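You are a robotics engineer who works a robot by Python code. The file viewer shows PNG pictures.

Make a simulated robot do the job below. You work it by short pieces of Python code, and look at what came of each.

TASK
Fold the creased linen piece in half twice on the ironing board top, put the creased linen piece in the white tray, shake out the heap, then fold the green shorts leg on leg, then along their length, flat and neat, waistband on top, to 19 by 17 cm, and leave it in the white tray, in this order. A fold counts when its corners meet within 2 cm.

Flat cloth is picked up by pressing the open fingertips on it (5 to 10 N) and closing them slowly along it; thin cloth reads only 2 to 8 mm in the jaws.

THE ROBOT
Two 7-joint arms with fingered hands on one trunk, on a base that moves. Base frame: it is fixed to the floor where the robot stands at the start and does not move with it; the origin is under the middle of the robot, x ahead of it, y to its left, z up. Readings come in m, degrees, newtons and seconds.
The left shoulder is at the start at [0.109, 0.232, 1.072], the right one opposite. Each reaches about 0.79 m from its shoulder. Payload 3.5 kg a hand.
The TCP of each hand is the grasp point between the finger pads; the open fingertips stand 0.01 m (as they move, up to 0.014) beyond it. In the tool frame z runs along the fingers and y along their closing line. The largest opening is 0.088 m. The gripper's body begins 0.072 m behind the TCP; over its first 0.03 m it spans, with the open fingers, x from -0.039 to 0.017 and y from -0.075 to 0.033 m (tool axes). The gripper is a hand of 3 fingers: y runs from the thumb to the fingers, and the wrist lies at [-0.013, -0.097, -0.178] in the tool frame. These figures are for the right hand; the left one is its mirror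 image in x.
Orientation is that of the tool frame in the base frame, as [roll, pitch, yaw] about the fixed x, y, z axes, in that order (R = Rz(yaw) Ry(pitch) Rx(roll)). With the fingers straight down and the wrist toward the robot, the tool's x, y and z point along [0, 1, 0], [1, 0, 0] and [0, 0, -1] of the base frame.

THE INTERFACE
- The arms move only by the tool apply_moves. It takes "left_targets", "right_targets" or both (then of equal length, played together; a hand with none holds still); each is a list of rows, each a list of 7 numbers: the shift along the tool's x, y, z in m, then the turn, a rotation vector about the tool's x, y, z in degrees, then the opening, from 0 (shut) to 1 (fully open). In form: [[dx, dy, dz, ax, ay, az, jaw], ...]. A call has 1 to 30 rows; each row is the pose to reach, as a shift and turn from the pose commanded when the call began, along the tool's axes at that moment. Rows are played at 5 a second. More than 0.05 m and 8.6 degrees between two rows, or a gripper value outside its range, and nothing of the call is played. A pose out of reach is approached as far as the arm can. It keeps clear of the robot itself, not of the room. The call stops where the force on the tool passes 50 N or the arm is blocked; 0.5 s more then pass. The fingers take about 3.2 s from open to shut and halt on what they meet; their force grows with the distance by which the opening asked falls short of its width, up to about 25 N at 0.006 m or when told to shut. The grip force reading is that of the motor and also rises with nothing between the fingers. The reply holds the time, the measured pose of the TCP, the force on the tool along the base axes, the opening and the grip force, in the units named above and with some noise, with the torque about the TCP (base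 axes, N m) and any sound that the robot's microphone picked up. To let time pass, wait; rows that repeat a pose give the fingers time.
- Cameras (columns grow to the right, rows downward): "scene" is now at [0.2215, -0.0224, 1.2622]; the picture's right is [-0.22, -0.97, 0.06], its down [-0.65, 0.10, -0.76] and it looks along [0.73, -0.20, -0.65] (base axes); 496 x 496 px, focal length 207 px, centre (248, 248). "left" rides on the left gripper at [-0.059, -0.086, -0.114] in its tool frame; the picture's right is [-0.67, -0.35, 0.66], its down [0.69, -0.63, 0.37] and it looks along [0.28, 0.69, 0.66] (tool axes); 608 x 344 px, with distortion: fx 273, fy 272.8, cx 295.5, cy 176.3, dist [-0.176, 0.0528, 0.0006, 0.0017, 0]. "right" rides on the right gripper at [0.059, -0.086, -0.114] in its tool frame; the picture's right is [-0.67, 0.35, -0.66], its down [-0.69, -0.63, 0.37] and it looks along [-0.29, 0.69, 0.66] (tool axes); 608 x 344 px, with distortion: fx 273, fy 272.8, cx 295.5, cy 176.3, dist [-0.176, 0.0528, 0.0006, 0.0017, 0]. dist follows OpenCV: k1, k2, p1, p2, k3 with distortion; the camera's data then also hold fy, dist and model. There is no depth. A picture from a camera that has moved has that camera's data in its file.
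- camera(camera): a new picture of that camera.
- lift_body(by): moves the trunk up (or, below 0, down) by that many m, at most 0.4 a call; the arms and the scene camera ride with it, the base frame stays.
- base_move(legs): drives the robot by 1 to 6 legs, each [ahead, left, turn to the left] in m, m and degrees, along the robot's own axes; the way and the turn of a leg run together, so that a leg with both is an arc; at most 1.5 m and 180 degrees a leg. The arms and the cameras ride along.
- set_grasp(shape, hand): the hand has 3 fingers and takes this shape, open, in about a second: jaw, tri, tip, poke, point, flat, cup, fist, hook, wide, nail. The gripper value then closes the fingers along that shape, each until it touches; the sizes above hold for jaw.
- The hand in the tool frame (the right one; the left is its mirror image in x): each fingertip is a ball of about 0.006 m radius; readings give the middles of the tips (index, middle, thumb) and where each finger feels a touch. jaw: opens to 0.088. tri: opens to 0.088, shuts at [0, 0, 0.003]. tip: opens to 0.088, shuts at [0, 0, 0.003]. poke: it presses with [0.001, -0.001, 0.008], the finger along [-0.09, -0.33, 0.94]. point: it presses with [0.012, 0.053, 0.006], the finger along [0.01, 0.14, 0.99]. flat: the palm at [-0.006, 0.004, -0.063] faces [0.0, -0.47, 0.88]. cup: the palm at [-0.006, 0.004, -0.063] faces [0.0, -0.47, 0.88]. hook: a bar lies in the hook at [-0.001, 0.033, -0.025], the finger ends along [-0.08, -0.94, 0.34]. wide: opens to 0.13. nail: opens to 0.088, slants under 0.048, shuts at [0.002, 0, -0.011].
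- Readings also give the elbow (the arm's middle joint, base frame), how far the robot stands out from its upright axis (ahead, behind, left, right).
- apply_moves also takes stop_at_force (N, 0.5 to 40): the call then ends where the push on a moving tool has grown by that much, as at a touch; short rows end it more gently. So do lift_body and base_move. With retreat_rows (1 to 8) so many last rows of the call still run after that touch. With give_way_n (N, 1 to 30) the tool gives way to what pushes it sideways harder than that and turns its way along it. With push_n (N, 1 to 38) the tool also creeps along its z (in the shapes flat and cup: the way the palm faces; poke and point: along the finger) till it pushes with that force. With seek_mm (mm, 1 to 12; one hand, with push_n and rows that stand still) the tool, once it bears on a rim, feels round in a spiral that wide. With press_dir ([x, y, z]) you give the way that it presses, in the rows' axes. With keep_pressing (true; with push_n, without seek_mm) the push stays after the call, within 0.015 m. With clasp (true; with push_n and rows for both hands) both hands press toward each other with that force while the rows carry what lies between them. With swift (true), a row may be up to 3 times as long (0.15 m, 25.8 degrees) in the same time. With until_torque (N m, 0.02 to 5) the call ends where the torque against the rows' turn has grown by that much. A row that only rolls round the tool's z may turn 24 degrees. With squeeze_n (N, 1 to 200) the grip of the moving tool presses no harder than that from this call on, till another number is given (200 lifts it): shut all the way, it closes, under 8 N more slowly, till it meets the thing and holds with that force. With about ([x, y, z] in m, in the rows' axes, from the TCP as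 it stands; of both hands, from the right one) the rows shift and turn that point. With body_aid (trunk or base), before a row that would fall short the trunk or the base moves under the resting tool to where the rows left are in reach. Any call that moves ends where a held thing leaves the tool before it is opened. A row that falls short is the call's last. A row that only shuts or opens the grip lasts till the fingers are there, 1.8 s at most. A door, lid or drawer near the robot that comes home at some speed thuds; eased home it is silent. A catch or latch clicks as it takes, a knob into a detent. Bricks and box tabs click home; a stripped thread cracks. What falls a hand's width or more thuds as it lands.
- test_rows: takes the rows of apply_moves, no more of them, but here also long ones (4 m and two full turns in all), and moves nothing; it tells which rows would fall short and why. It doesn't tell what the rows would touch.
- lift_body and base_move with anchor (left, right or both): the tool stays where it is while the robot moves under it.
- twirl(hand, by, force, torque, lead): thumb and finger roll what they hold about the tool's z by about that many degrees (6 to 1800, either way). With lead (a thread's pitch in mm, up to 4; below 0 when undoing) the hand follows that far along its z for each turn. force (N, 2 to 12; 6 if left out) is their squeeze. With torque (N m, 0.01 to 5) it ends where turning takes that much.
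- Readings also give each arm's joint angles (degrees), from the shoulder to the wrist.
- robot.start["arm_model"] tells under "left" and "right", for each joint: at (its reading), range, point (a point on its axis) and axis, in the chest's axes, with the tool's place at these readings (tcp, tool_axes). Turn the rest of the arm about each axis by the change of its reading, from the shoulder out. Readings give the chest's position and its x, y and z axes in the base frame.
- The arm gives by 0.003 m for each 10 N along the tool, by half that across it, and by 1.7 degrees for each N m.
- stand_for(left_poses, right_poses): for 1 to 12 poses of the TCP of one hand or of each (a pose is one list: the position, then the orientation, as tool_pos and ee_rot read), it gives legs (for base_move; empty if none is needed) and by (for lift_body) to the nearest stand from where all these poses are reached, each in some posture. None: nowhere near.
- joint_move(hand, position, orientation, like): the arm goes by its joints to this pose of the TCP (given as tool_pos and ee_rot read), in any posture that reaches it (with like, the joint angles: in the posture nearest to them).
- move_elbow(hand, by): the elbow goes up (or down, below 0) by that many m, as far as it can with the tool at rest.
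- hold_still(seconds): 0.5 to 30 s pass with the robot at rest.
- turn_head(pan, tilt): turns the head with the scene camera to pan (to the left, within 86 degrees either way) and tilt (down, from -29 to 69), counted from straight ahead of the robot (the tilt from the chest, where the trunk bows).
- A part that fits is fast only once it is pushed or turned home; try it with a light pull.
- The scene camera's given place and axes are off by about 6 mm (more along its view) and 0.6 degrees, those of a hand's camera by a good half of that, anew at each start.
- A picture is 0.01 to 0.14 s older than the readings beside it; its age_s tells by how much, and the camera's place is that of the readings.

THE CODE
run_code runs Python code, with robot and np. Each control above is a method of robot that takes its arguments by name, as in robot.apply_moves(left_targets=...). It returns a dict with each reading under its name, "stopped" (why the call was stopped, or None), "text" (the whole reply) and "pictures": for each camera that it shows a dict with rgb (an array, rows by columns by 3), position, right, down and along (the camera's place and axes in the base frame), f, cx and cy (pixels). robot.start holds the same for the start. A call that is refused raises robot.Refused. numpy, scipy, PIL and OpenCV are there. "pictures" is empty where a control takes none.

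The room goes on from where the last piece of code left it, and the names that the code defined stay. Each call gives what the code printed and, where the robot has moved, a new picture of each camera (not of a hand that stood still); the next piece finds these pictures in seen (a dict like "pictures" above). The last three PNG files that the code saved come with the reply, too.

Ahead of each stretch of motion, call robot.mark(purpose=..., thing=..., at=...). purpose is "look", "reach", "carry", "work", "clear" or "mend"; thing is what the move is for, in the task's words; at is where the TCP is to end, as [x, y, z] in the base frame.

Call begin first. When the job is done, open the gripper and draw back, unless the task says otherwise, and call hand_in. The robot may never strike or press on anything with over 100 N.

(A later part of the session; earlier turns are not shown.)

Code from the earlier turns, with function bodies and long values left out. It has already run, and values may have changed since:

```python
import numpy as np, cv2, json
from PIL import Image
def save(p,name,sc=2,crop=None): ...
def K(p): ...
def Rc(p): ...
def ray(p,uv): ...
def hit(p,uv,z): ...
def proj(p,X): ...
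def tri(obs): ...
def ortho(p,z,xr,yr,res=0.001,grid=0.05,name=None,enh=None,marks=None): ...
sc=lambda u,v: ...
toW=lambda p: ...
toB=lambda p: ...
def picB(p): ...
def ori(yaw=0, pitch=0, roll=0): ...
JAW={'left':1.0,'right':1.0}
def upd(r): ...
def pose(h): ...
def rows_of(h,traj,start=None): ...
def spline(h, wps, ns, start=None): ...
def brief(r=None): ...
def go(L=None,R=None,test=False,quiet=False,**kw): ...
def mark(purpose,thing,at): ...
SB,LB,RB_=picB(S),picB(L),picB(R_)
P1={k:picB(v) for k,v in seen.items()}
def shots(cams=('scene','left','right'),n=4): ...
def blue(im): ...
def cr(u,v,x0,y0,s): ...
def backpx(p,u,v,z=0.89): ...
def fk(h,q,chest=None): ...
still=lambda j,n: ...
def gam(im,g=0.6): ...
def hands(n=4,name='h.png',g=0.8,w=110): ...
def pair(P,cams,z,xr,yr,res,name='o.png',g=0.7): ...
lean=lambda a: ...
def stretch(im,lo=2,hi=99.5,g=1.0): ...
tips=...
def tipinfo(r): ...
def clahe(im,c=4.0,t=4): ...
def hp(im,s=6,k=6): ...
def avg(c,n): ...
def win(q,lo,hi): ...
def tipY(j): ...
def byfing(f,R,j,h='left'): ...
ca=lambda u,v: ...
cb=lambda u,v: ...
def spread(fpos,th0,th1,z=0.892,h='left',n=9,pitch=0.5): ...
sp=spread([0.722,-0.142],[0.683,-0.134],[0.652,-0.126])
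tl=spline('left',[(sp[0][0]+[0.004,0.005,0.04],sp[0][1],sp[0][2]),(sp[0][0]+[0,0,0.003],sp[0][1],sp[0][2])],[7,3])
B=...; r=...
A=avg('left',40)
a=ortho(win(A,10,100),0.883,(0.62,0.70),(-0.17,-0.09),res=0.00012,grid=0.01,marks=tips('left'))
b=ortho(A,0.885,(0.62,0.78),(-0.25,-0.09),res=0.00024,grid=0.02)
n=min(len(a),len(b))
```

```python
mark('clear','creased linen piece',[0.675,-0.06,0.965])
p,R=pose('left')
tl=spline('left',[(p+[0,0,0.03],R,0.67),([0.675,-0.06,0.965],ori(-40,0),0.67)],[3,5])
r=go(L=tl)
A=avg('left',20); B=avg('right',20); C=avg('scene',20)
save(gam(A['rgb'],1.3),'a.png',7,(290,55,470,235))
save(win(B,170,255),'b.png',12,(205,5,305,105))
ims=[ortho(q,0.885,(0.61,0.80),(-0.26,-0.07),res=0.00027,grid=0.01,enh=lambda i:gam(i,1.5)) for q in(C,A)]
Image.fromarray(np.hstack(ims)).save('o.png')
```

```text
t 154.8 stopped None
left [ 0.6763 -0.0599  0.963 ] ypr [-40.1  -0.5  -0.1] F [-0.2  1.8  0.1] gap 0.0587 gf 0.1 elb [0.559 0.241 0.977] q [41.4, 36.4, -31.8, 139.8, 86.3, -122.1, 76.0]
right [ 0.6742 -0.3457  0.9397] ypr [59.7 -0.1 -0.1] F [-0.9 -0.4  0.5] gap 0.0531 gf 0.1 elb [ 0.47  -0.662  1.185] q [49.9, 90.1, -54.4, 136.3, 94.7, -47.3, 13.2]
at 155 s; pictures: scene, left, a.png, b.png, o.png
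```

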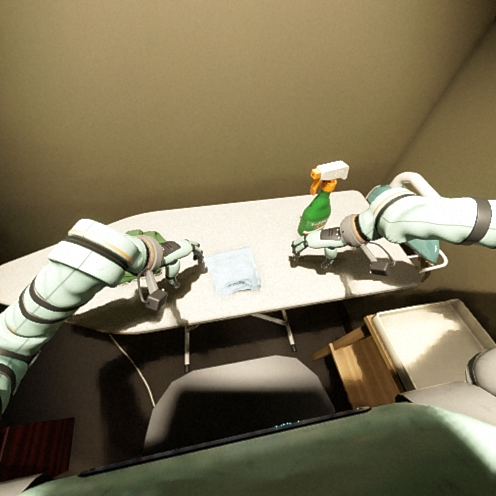

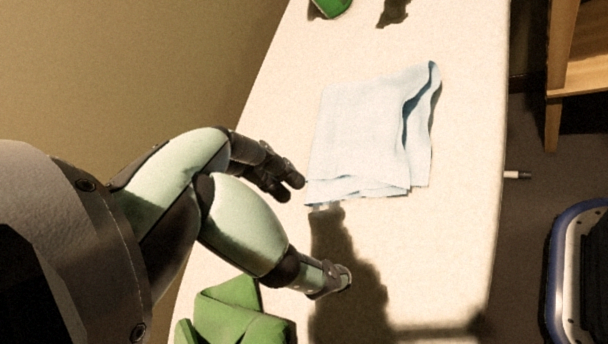

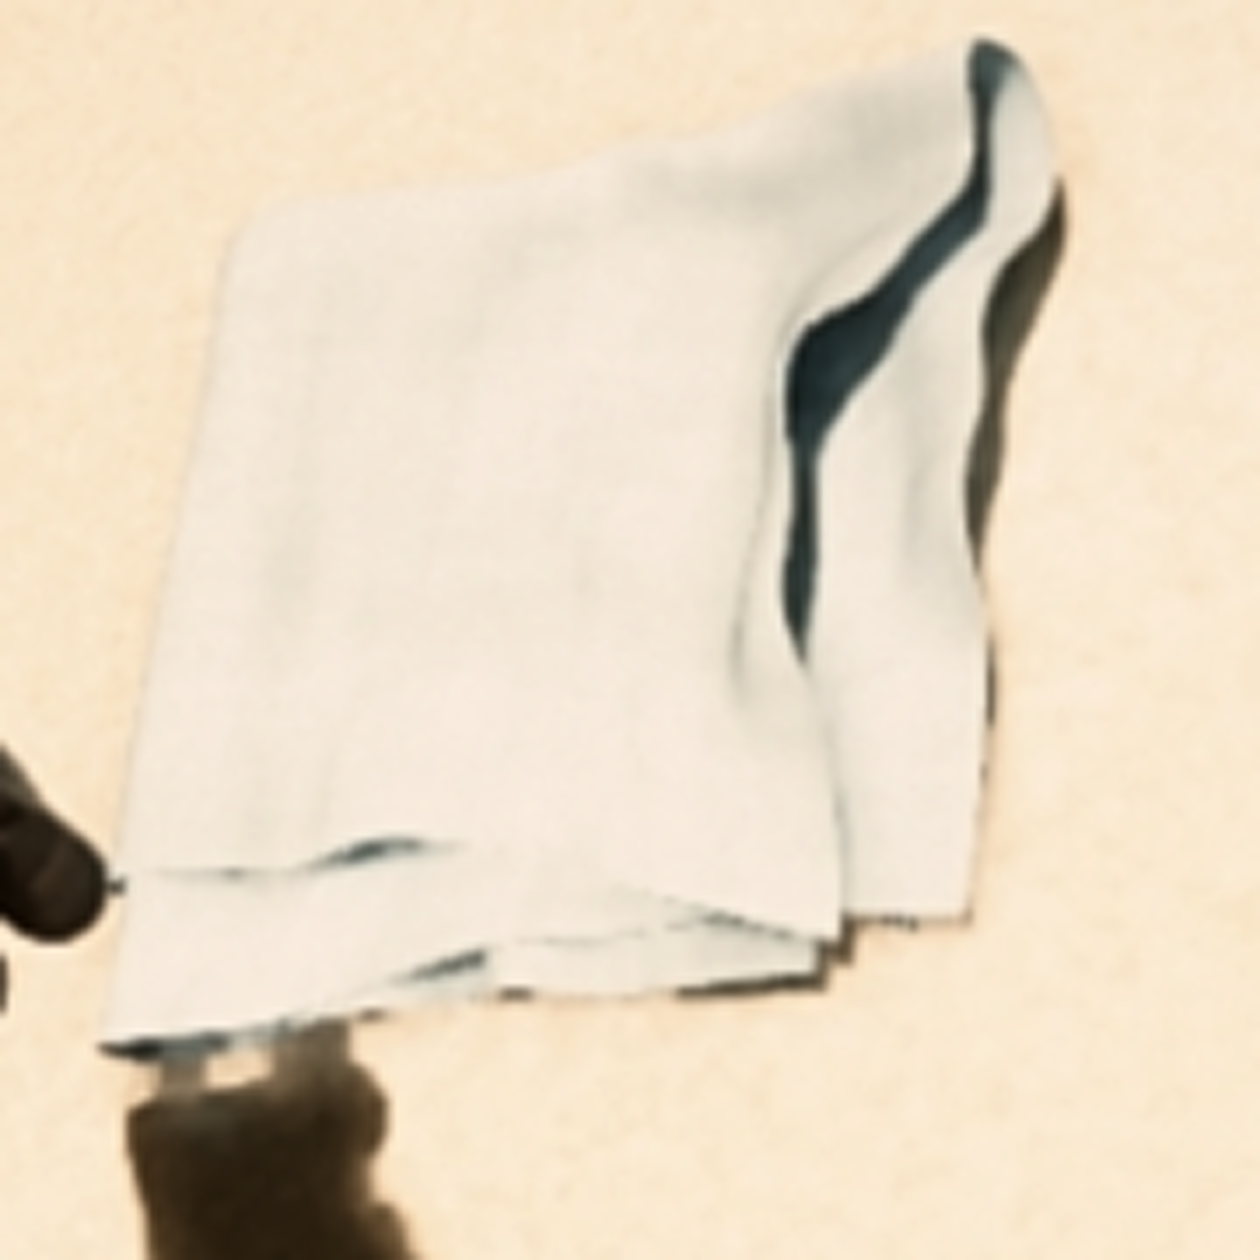

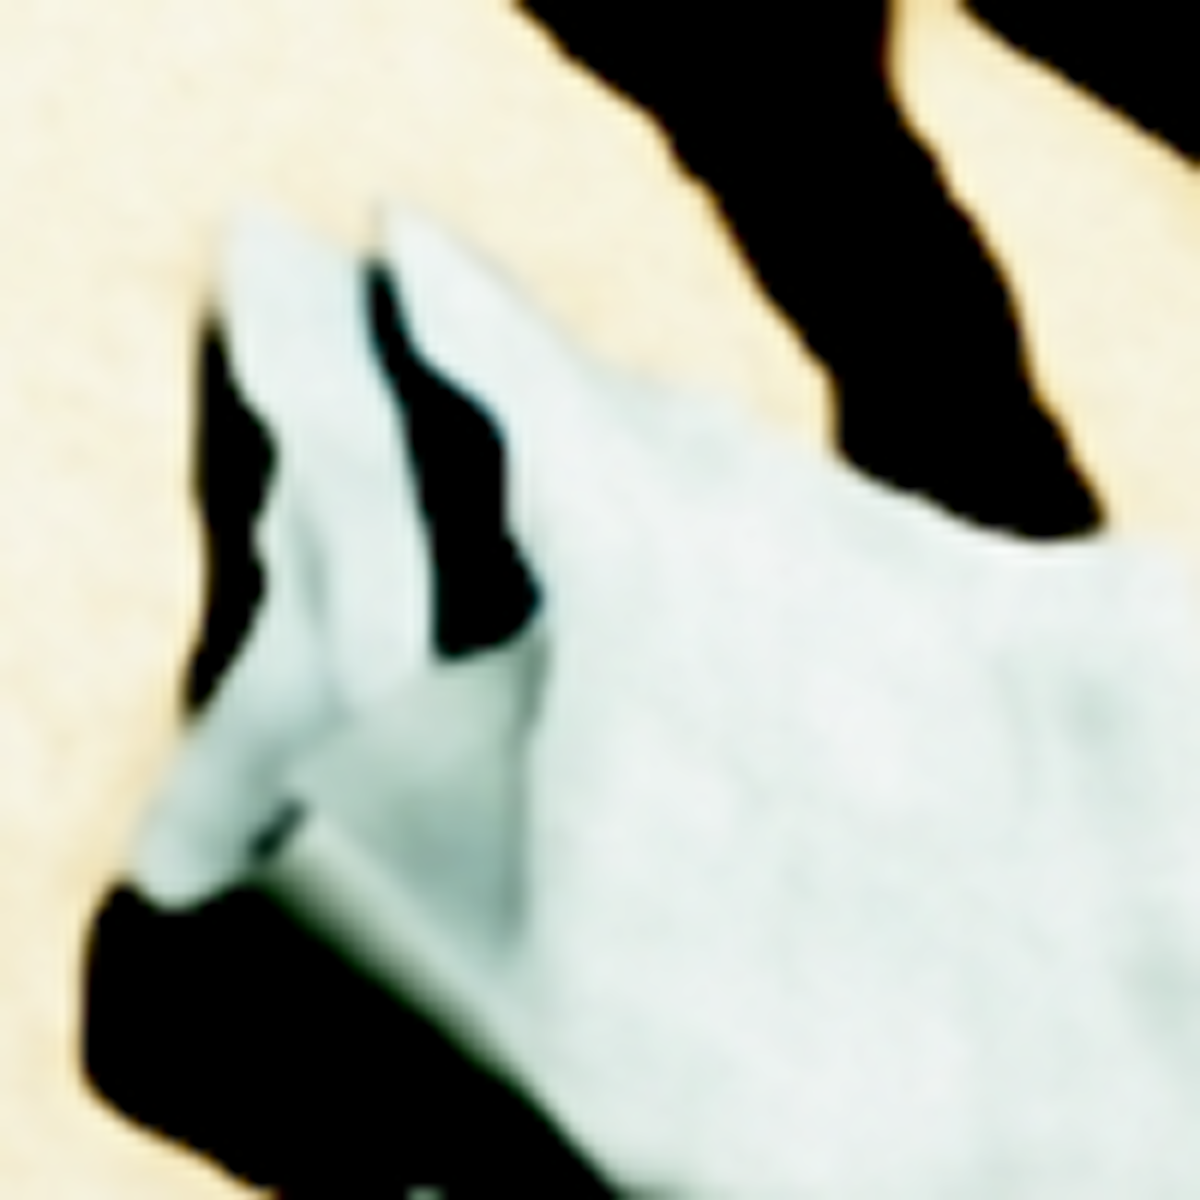

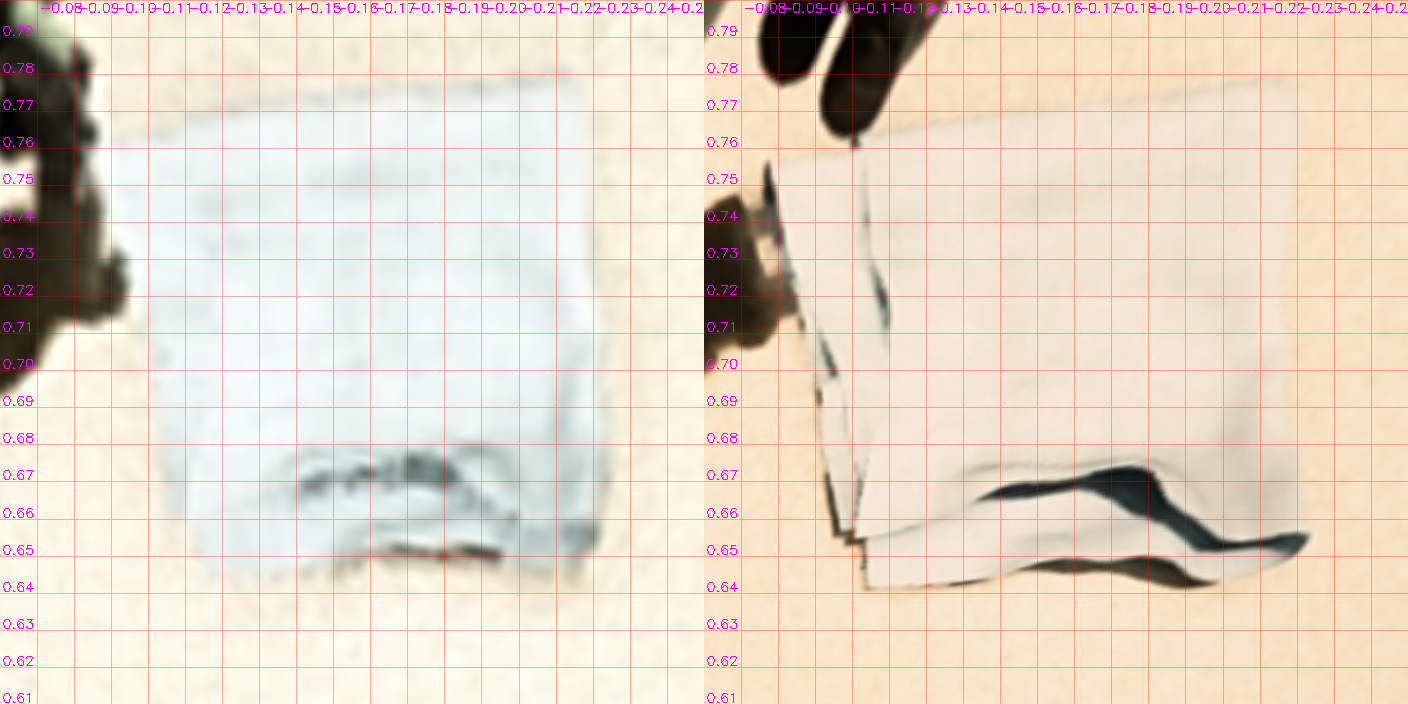

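```python
save(gam(SB['rgb'],1.4),'a.png',6,(305,230,490,370))
save(gam(P1['scene']['rgb'],1.4),'b.png',6,(295,265,465,400))
save(gam(C['rgb'],1.2),'c.png',7,(360,285,496,420))
```

```text
at 155 s; pictures: a.png, b.png, c.png
```

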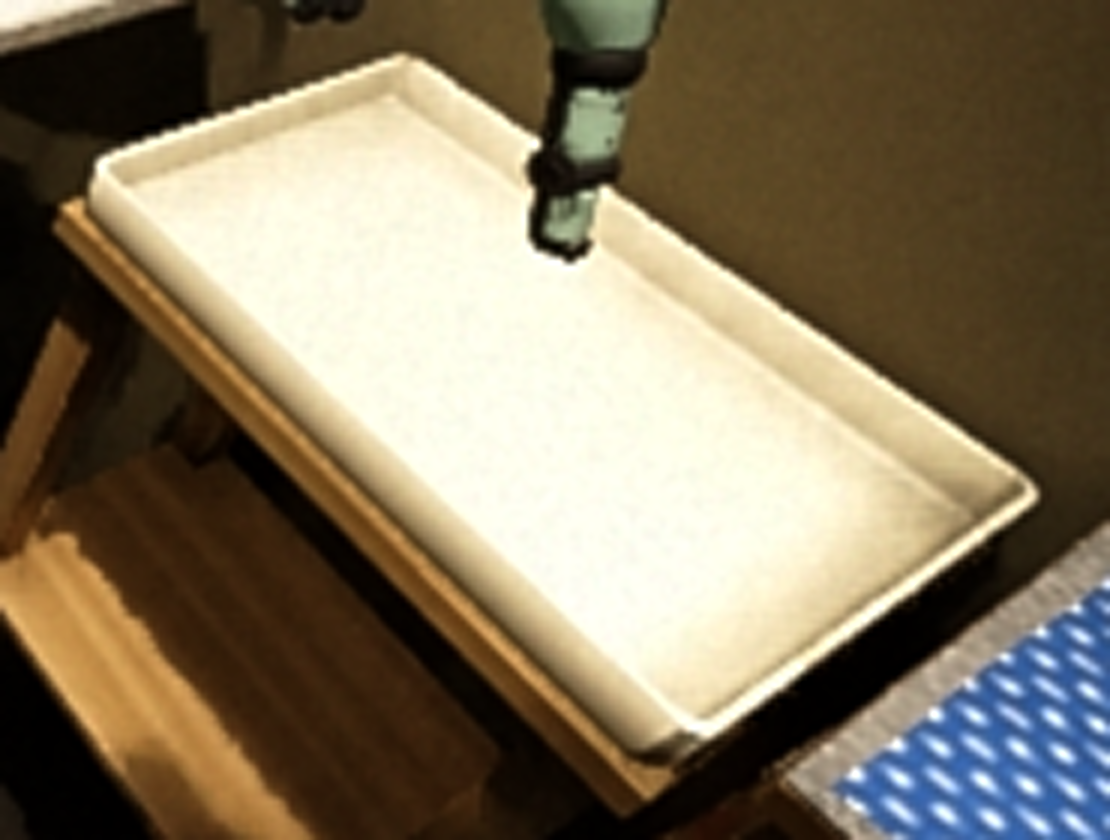

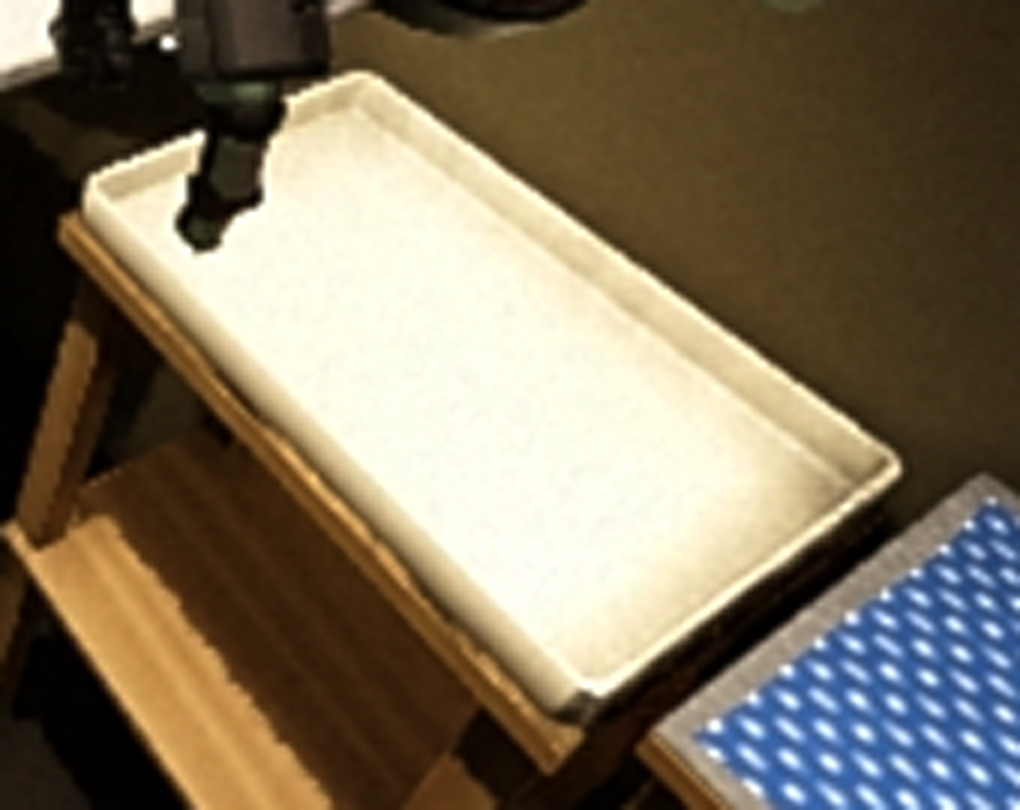

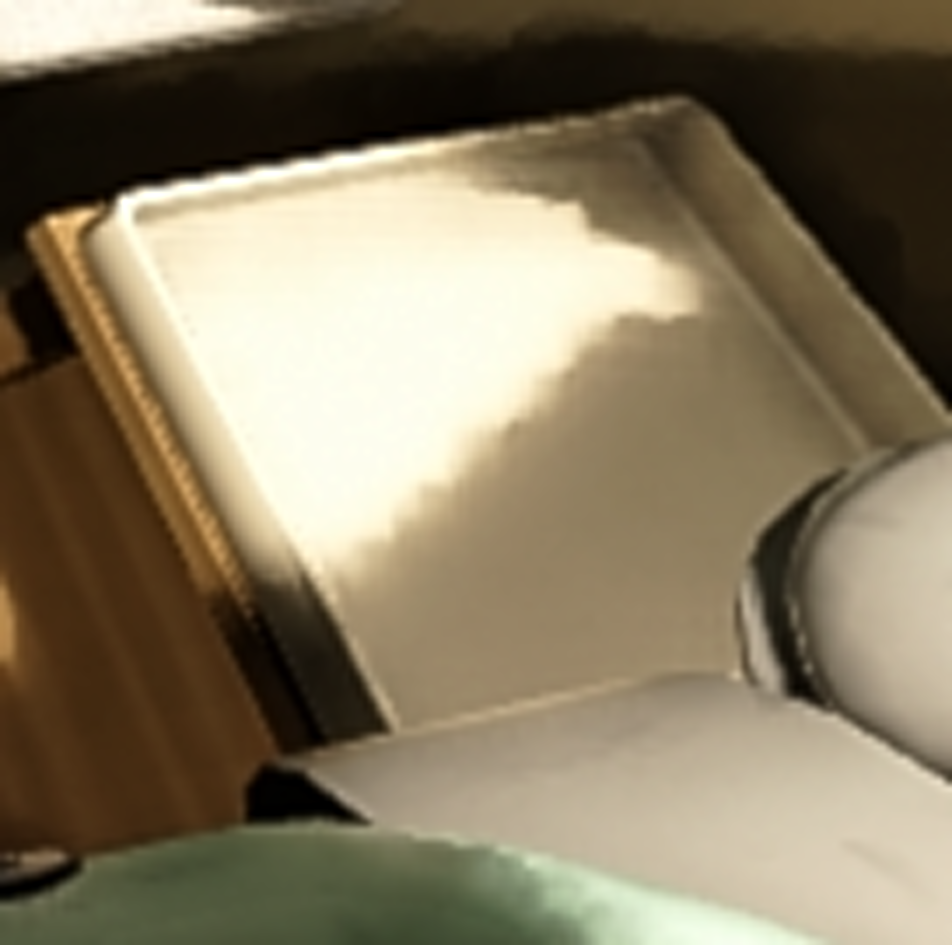

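```python
ca=lambda u,v:cr(u,v,305,230,6); cb=lambda u,v:cr(u,v,295,265,6); cc=lambda u,v:cr(u,v,360,285,7)
S1=P1['scene']
print('rim far-left',tri([(SB,ca(97,163)),(S1,cb(90,178)),(C,cc(120,198))]))
print('rim far-right',tri([(SB,ca(408,55)),(S1,cb(362,72)),(C,cc(695,97))]))
print('floor far-right',tri([(SB,ca(397,95)),(S1,cb(350,108)),(C,cc(640,135))]))
print('stool corner',tri([(SB,ca(55,212)),(S1,cb(60,218)),(C,cc(28,222))]))
print('rim near-right',tri([(SB,ca(1038,492)),(S1,cb(900,465))]))
print('rim near-left',tri([(SB,ca(700,738)),(S1,cb(590,698))]))
for z in (0.77,0.78,0.79):
    print(z,[hit(SB,ca(*q),z).round(3) for q in[(97,163),(408,55),(1038,492),(700,738)]])
```

```text
rim far-left (array([ 0.5659, -0.5654,  0.7736]), [array([-0.1, -0.1]), array([-0.3,  0.3]), array([ 0.7, -0. ])])
rim far-right (array([ 0.5635, -0.8303,  0.7775]), [array([-0.3,  0.1]), array([ 0.2, -0.2]), array([0. , 0.1])])
floor far-right (array([ 0.5569, -0.8251,  0.7492]), [array([-1.1,  0.2]), array([ 0.7, -0.4]), array([0.2, 0.4])])
stool corner (array([ 0.5706, -0.5498,  0.7347]), [array([-0.2, -0.2]), array([-0.7,  0.6]), array([ 1.5, -0. ])])
rim near-right (array([ 0.2052, -0.8172,  0.7861]), [array([-0. , -0.1]), array([0. , 0.1])])
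rim near-left (array([ 0.2051, -0.5474,  0.7895]), [array([0. , 0.2]), array([-0. , -0.1])])
0.77 [array([ 0.568, -0.569,  0.77 ]), array([ 0.569, -0.844,  0.77 ]), array([ 0.205, -0.842,  0.77 ]), array([ 0.205, -0.567,  0.77 ])]
0.78 [array([ 0.561, -0.559,  0.78 ]), array([ 0.562, -0.828,  0.78 ]), array([ 0.205, -0.826,  0.78 ]), array([ 0.205, -0.557,  0.78 ])]
0.79 [array([ 0.554, -0.549,  0.79 ]), array([ 0.555, -0.813,  0.79 ]), array([ 0.205, -0.811,  0.79 ]), array([ 0.205, -0.547,  0.79 ])]
at 155 s; pictures: none, as the robot has not moved
```

```python
mark('reach','creased linen piece',[0.758,-0.158,0.905])
RG=ori(9,-1)
g=np.array([0.7585,-0.158,0.8905])
tr=spline('right',[([0.69,-0.26,0.955],ori(38,0),0.5),(g+[-0.004,-0.01,0.055],ori(14,-1),0.42),(g+[0,0,0.024],RG,0.4)],[4,5,3])
tl=spline('left',[([0.675,0.03,1.03],ori(-25,0),0.7),([0.68,0.12,1.06],ori(-10,0),0.8)],[6,6])
r=go(L=tl,R=tr,test=True)
if 'every row' in r['text']:
    r=go(L=tl,R=tr)
    B=avg('right',12)
    ortho(B,0.89,(0.62,0.82),(-0.25,-0.06),res=0.00025,grid=0.01,enh=lambda i:gam(i,0.8),marks=tips('right'),name='o.png')
```

```text
left hand would fall short: row 4, 5, 6, 7, 8, 9, 10, 11, 12 (row 4: joint 4, 6 at its end (1 is at the shoulder); short by 0.01 m and 1.0 degrees; another posture of the arm reaches the last pose; with body_aid the robot looks for a place from which the rows are in reach)
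left fingertips at the last pose, as now bent (base frame): [[0.668, 0.273, 1.057], [0.668, 0.288, 1.056], [0.597, 0.274, 1.058]]
right fingertips at the last pose, as now bent (base frame): [[0.802, 0.041, 0.91], [0.807, 0.028, 0.91], [0.744, 0.011, 0.911]]
at 155 s; pictures: scene
```

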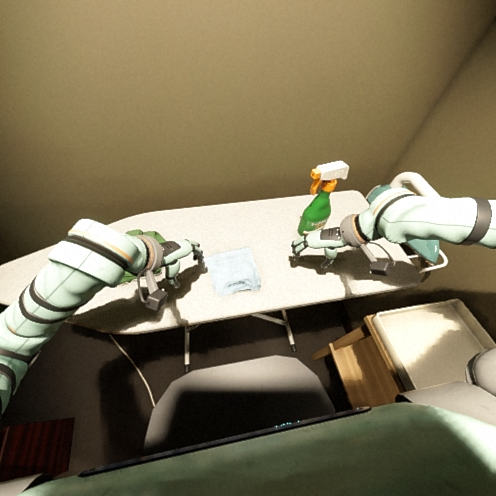

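```python
tl=spline('left',[([0.70,0.07,1.01],ori(-48,0),0.7),([0.65,0.23,1.05],ori(-50,0),0.8)],[6,6])
r=go(L=tl,R=tr,test=True)
if 'every row' in r['text']:
    r=go(L=tl,R=tr)
    B=avg('right',12)
    ortho(B,0.89,(0.62,0.82),(-0.25,-0.06),res=0.00025,grid=0.01,enh=lambda i:gam(i,0.8),marks=tips('right'),name='o.png')
```

```text
every row is in reach
left fingertips at the last pose, as now bent (base frame): [[0.604, 0.351, 1.047], [0.613, 0.362, 1.046], [0.549, 0.397, 1.047]]
right fingertips at the last pose, as now bent (base frame): [[0.802, 0.041, 0.91], [0.807, 0.028, 0.91], [0.744, 0.011, 0.911]]
t 158.4 stopped None
left [0.6497 0.2304 1.0494] ypr [-50.2   0.1   0. ] F [1.2 0.6 1. ] gap 0.0698 gf 0.0 elb [0.391 0.375 1.037] q [6.8, 62.0, 35.2, 125.1, 139.5, -121.9, 23.6]
right [ 0.7582 -0.1574  0.9138] ypr [ 9.3 -1.  -0.2] F [1.2 0.3 0.5] gap 0.0351 gf 0.1 elb [ 0.652 -0.473  1.096] q [73.6, 37.9, -71.2, 117.7, 71.8, -105.9, 117.5]
at 158 s; pictures: scene, right, left, o.png
```

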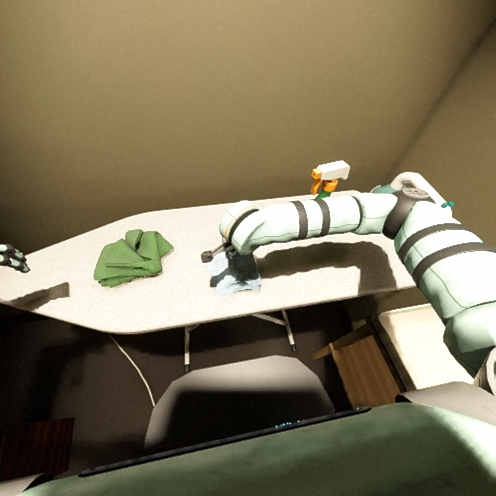

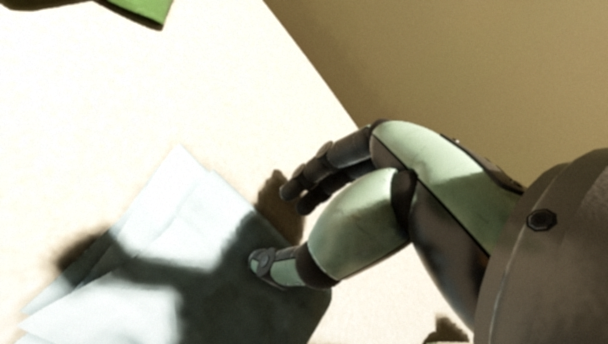

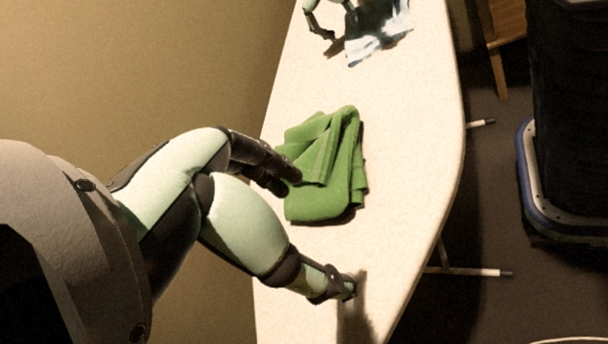

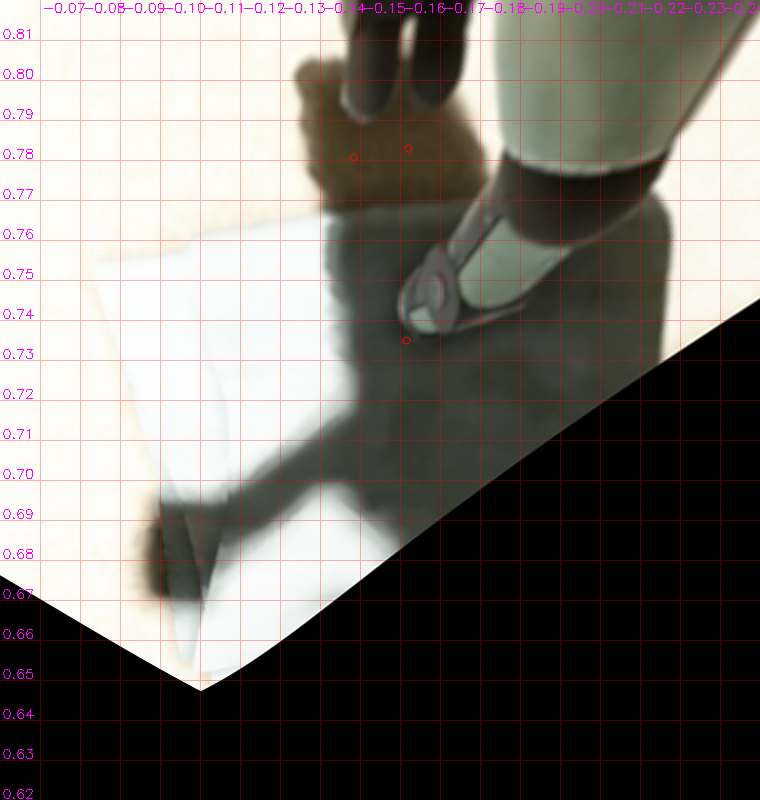

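```python
mark('carry','creased linen piece',[0.741,-0.16,0.89])
g=np.array([0.7555,-0.158,0.8903])
ydir=RG[:,1]
tr=spline('right',[(g,RG,0.4)],[4])+[(g,RG,0.4)]
n=10
tr+=[(g-ydir*0.0155*(i+1)/n,RG,0.4*(1-(i+1)/n)) for i in range(n)]
tr+=tr[-1:]*2
r=go(R=tr,squeeze_n=12); tipinfo(r)
A=avg('left',12); B=avg('right',12)
save(gam(B['rgb'],0.7),'b.png',3.5,(20,100,400,344))
save(gam(A['rgb'],0.9),'a.png',8,(290,0,430,90))
```

```text
t 162.0 stopped None
left [0.6497 0.2305 1.0493] ypr [-50.2   0.1   0. ] F [1.3 0.7 1. ] gap 0.0698 gf 0.0 elb [0.391 0.375 1.037] q [6.8, 62.0, 35.2, 125.1, 139.5, -122.0, 23.6]
right [ 0.7407 -0.1597  0.8906] ypr [ 9. -1.  0.] F [ 0.6 -0.4  1.1] gap 0.0096 gf 11.9 elb [ 0.645 -0.476  1.079] q [70.5, 37.4, -73.4, 119.8, 68.0, -106.7, 120.4]
{'left_mean force': [1.07, 0.97, 1.06], 'left_fingertips': [[-0.0053, 0.0409, 0.0038], [0.0089, 0.0405, 0.0038], [0.0003, -0.0421, 0.0016]], 'right_mean force': [0.75, -0.42, 0.92], 'right_fingertips': [[0.0049, 0.0095, 0.0013], [-0.0094, 0.009, 0.0016], [0.0011, -0.0039, 0.0001]]}
at 162 s; pictures: scene, right, b.png, a.png
```

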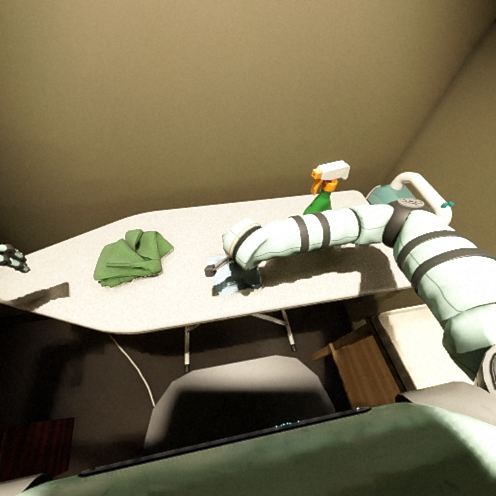

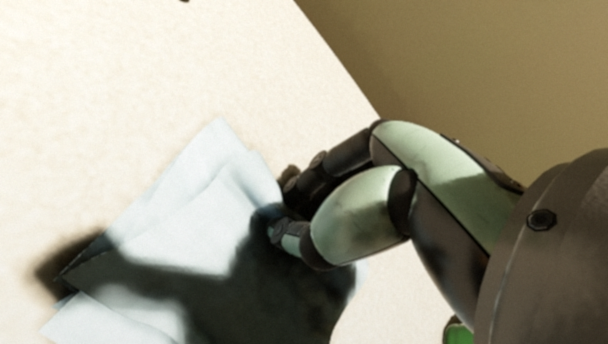

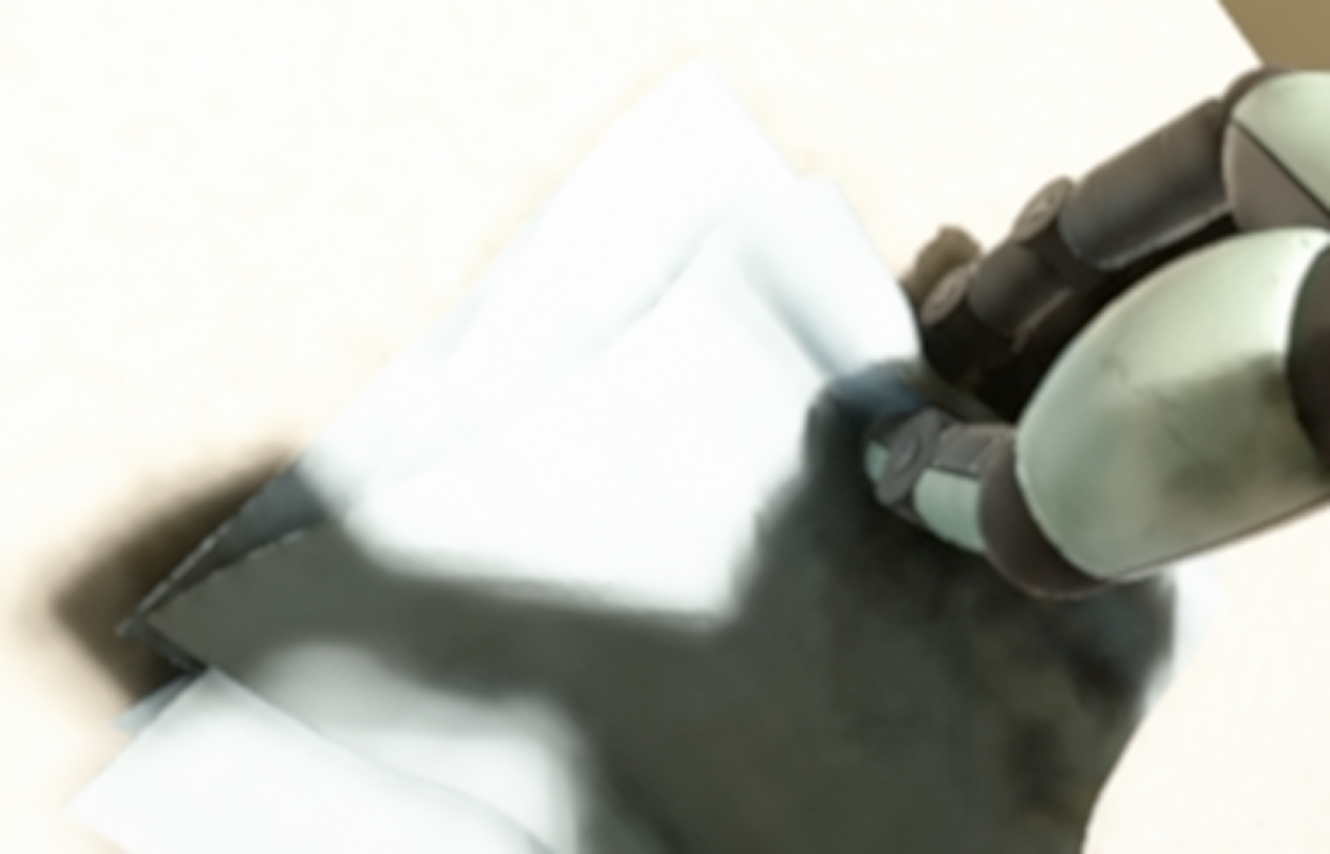

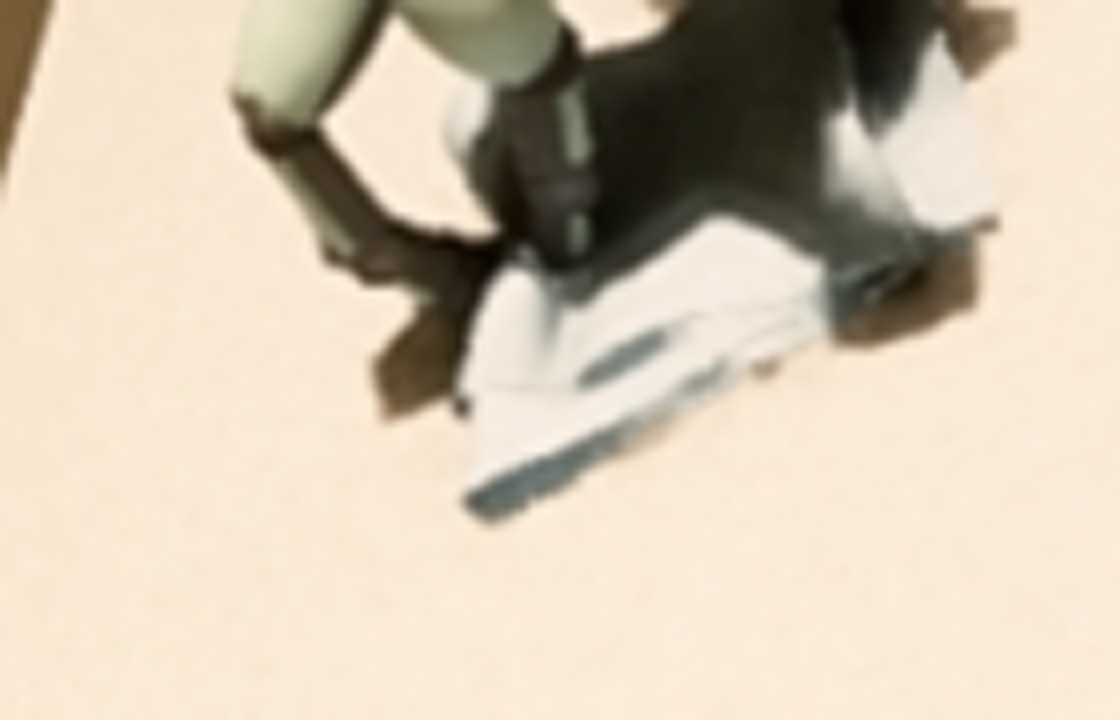

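```python
cb=lambda u,v:cr(u,v,20,100,3.5)
for n_,q,z in(('L3',(75,805),0.888),('L1',(118,722),0.884),('L2',(118,630),0.885),('L4',(150,615),0.888)): print(n_,hit(B,cb(*q),z).round(4))
mark('carry','creased linen piece',[0.70,-0.165,1.02])
tr=spline('right',[([0.737,-0.16,0.925],ori(9,-1),0),([0.715,-0.163,0.975],ori(8,-3),0),([0.71,-0.165,1.025],ori(8,-5),0)],[3,4,4])
r=go(R=tr); tipinfo(r)
A=avg('left',8); B=avg('right',8)
save(gam(B['rgb'],0.7),'b.png',3.5,(20,100,400,344))
```

```text
L3 [ 0.6392 -0.1163  0.888 ]
L1 [ 0.6449 -0.1128  0.884 ]
L2 [ 0.6498 -0.1058  0.885 ]
L4 [ 0.6524 -0.1068  0.888 ]
t 164.8 stopped None
left [0.6499 0.2305 1.0493] ypr [-50.2   0.1   0. ] F [1.9 0.1 1. ] gap 0.0698 gf 0.1 elb [0.391 0.374 1.037] q [6.8, 61.9, 35.1, 125.1, 139.4, -122.0, 23.6]
right [ 0.7097 -0.1658  1.0256] ypr [ 7.9 -5.2  0.1] F [-1.3 -0.2 -0.8] gap 0.009 gf 11.7 elb [ 0.662 -0.476  1.19 ] q [89.5, 43.6, -65.2, 127.6, 102.4, -118.2, 131.6]
{'left_fingertips': [[-0.0053, 0.0409, 0.0038], [0.0089, 0.0405, 0.0038], [0.0003, -0.0421, 0.0016]], 'right_fingertips': [[0.0034, 0.0087, 0.0034], [-0.0086, 0.0078, 0.0021], [0.001, -0.005, 0.0013]]}
at 165 s; pictures: scene, right, b.png
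```

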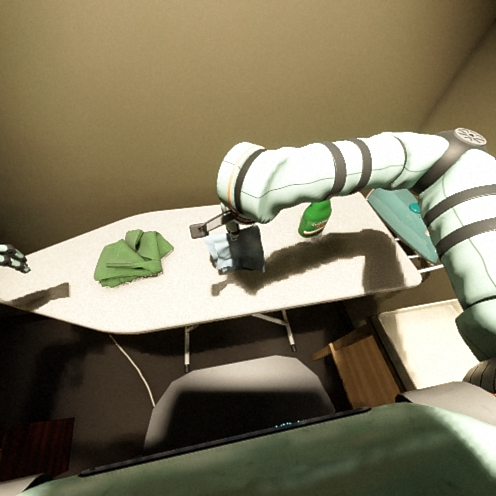

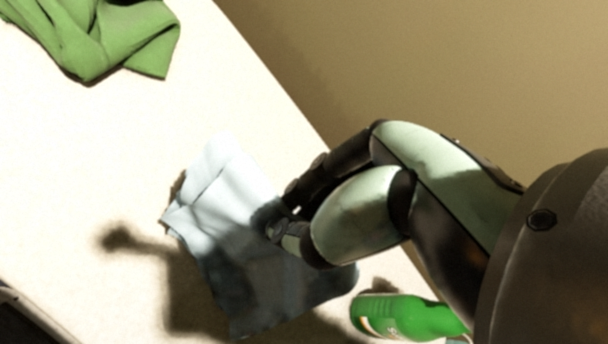

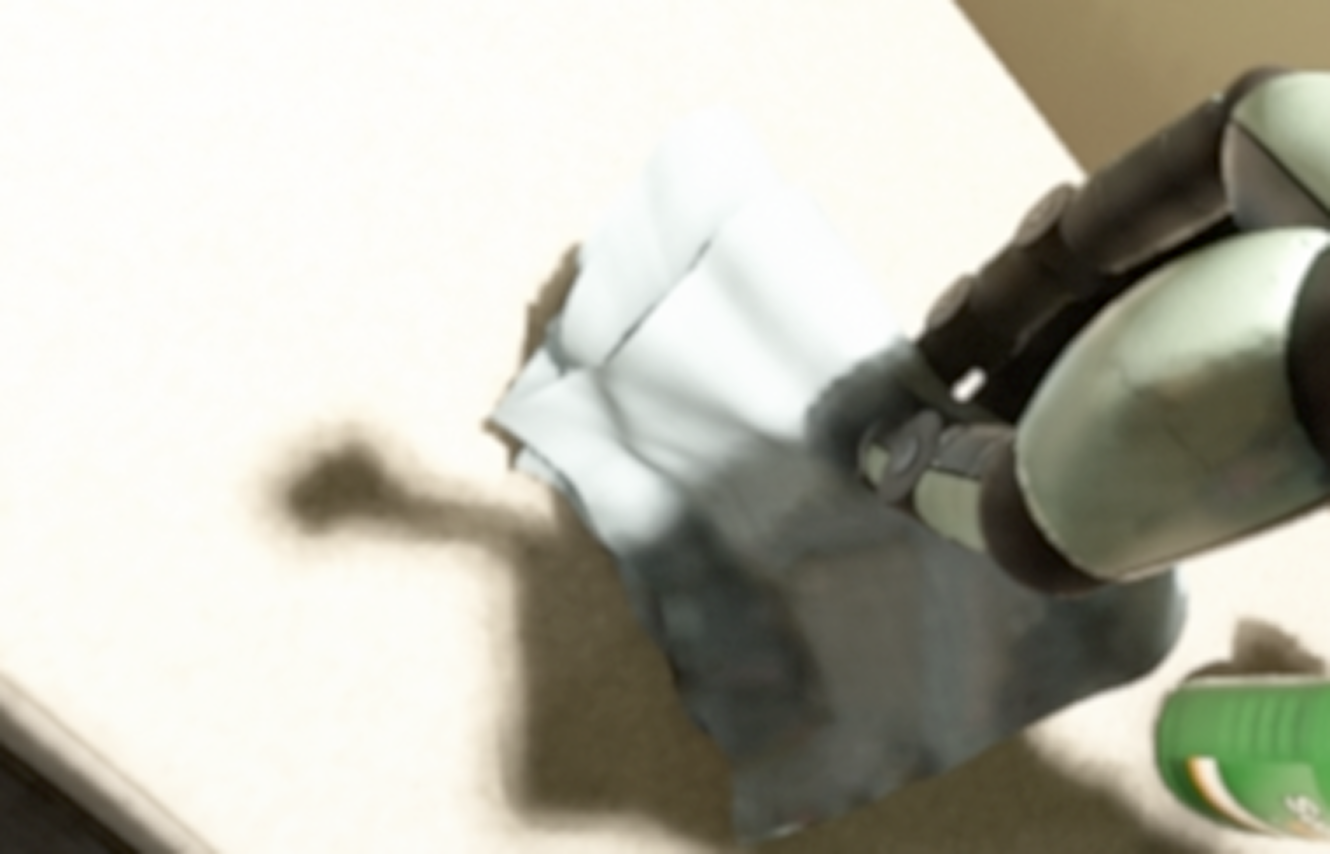

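```python
mark('carry','creased linen piece',[0.518,-0.483,1.025])
r=upd(robot.base_move(legs=[[0,0,-55]])); brief(r); print(r['robot x, y, heading'])
r=upd(robot.turn_head(pan=-28,tilt=52))
C=avg('scene',8); B=avg('right',8)
ims=[ortho(q,0.776,(0.17,0.65),(-0.88,-0.5),res=0.0006,grid=0.05) for q in(C,B)]
Image.fromarray(np.hstack(ims)).save('o.png')
```

```text
t 168.1 stopped None
left [ 0.8077 -0.2033  1.0495] ypr [-1.051e+02  1.000e-01  0.000e+00] F [ 1.2 -0.8 -0.5] gap 0.0698 gf 0.1 elb [0.777 0.091 1.037] q [6.9, 61.9, 35.1, 125.0, 139.4, -122.0, 23.6]
right [ 0.5179 -0.4797  1.0252] ypr [-47.   -5.2   0. ] F [-0.5  0.5 -0.4] gap 0.0061 gf 12.5 elb [ 0.238 -0.62   1.19 ] q [89.5, 43.6, -65.3, 127.6, 102.4, -118.2, 131.7]
[0.3296, -0.0634, -41.5]
at 170 s; pictures: scene, right, left, o.png
```

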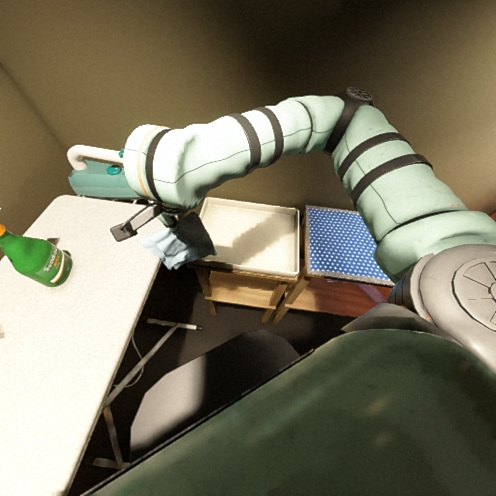

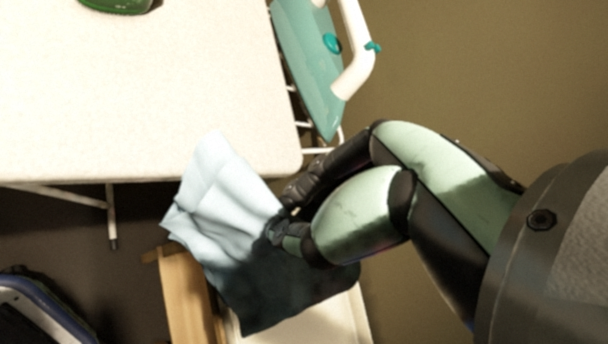

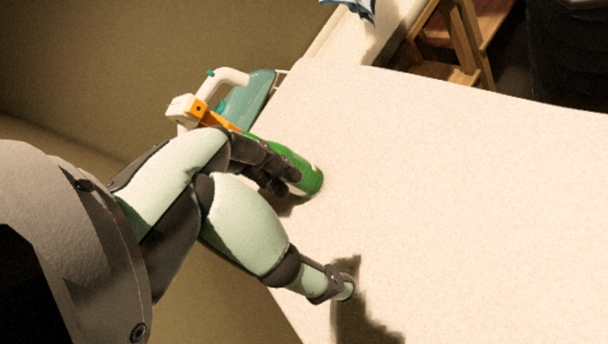

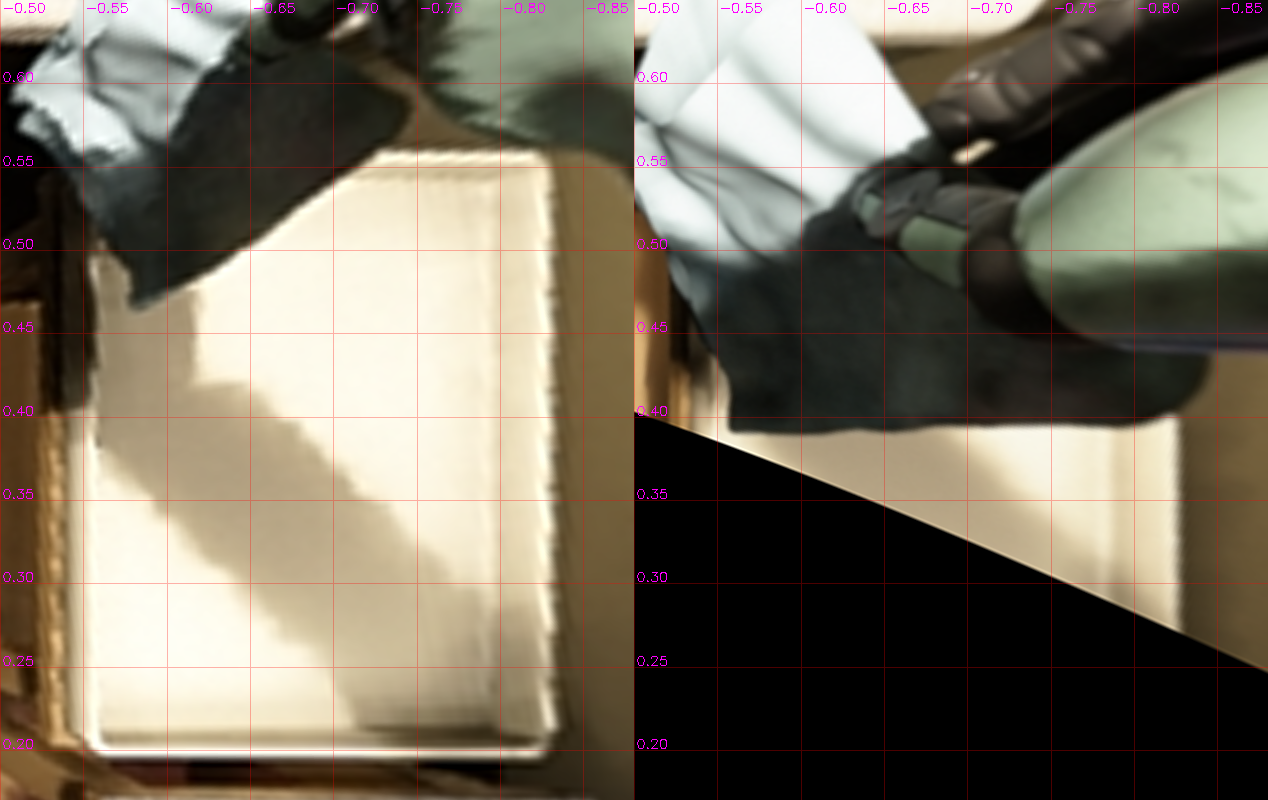

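```python
mark('carry','creased linen piece',[0.472,-0.74,0.772])
tr=spline('right',[([0.478,-0.615,0.905],ori(-78,-5),0),([0.472,-0.668,0.845],ori(-81,-5),0),([0.472,-0.712,0.803],ori(-81,-3),0),([0.472,-0.74,0.773],ori(-81,-1),0)],[7,4,4,4])
r=go(R=tr,test=True)
if 'every row' in r['text']:
    r=go(R=tr); tipinfo(r)
    B=avg('right',8); C=avg('scene',8)
    save(gam(B['rgb'],0.7),'b.png',3.5,(20,100,400,344))
```

```text
every row is in reach
right fingertips at the last pose, as now bent (base frame): [[0.64, -0.615, 0.77], [0.626, -0.621, 0.77], [0.63, -0.605, 0.772]]
t 173.7 stopped None
left [ 0.8073 -0.2035  1.0497] ypr [-1.05e+02  1.00e-01  0.00e+00] F [ 2.2 -0.6 -1.2] gap 0.0698 gf 0.1 elb [0.776 0.091 1.037] q [6.8, 61.9, 35.1, 125.0, 139.4, -122.0, 23.5]
right [ 0.4724 -0.7402  0.773 ] ypr [-80.8  -0.9  -0.2] F [-1.4  0.2  0.1] gap 0.0063 gf 12.0 elb [ 0.176 -0.603  1.051] q [60.8, 43.0, -71.9, 80.9, 54.0, -80.8, 113.3]
{'left_fingertips': [[-0.0053, 0.0409, 0.0038], [0.0089, 0.0405, 0.0038], [0.0003, -0.0421, 0.0016]], 'right_fingertips': [[0.0046, 0.0072, 0.0034], [-0.0105, 0.0085, 0.0026], [-0.0012, -0.0051, 0.0014]]}
at 174 s; pictures: scene, right, b.png
```

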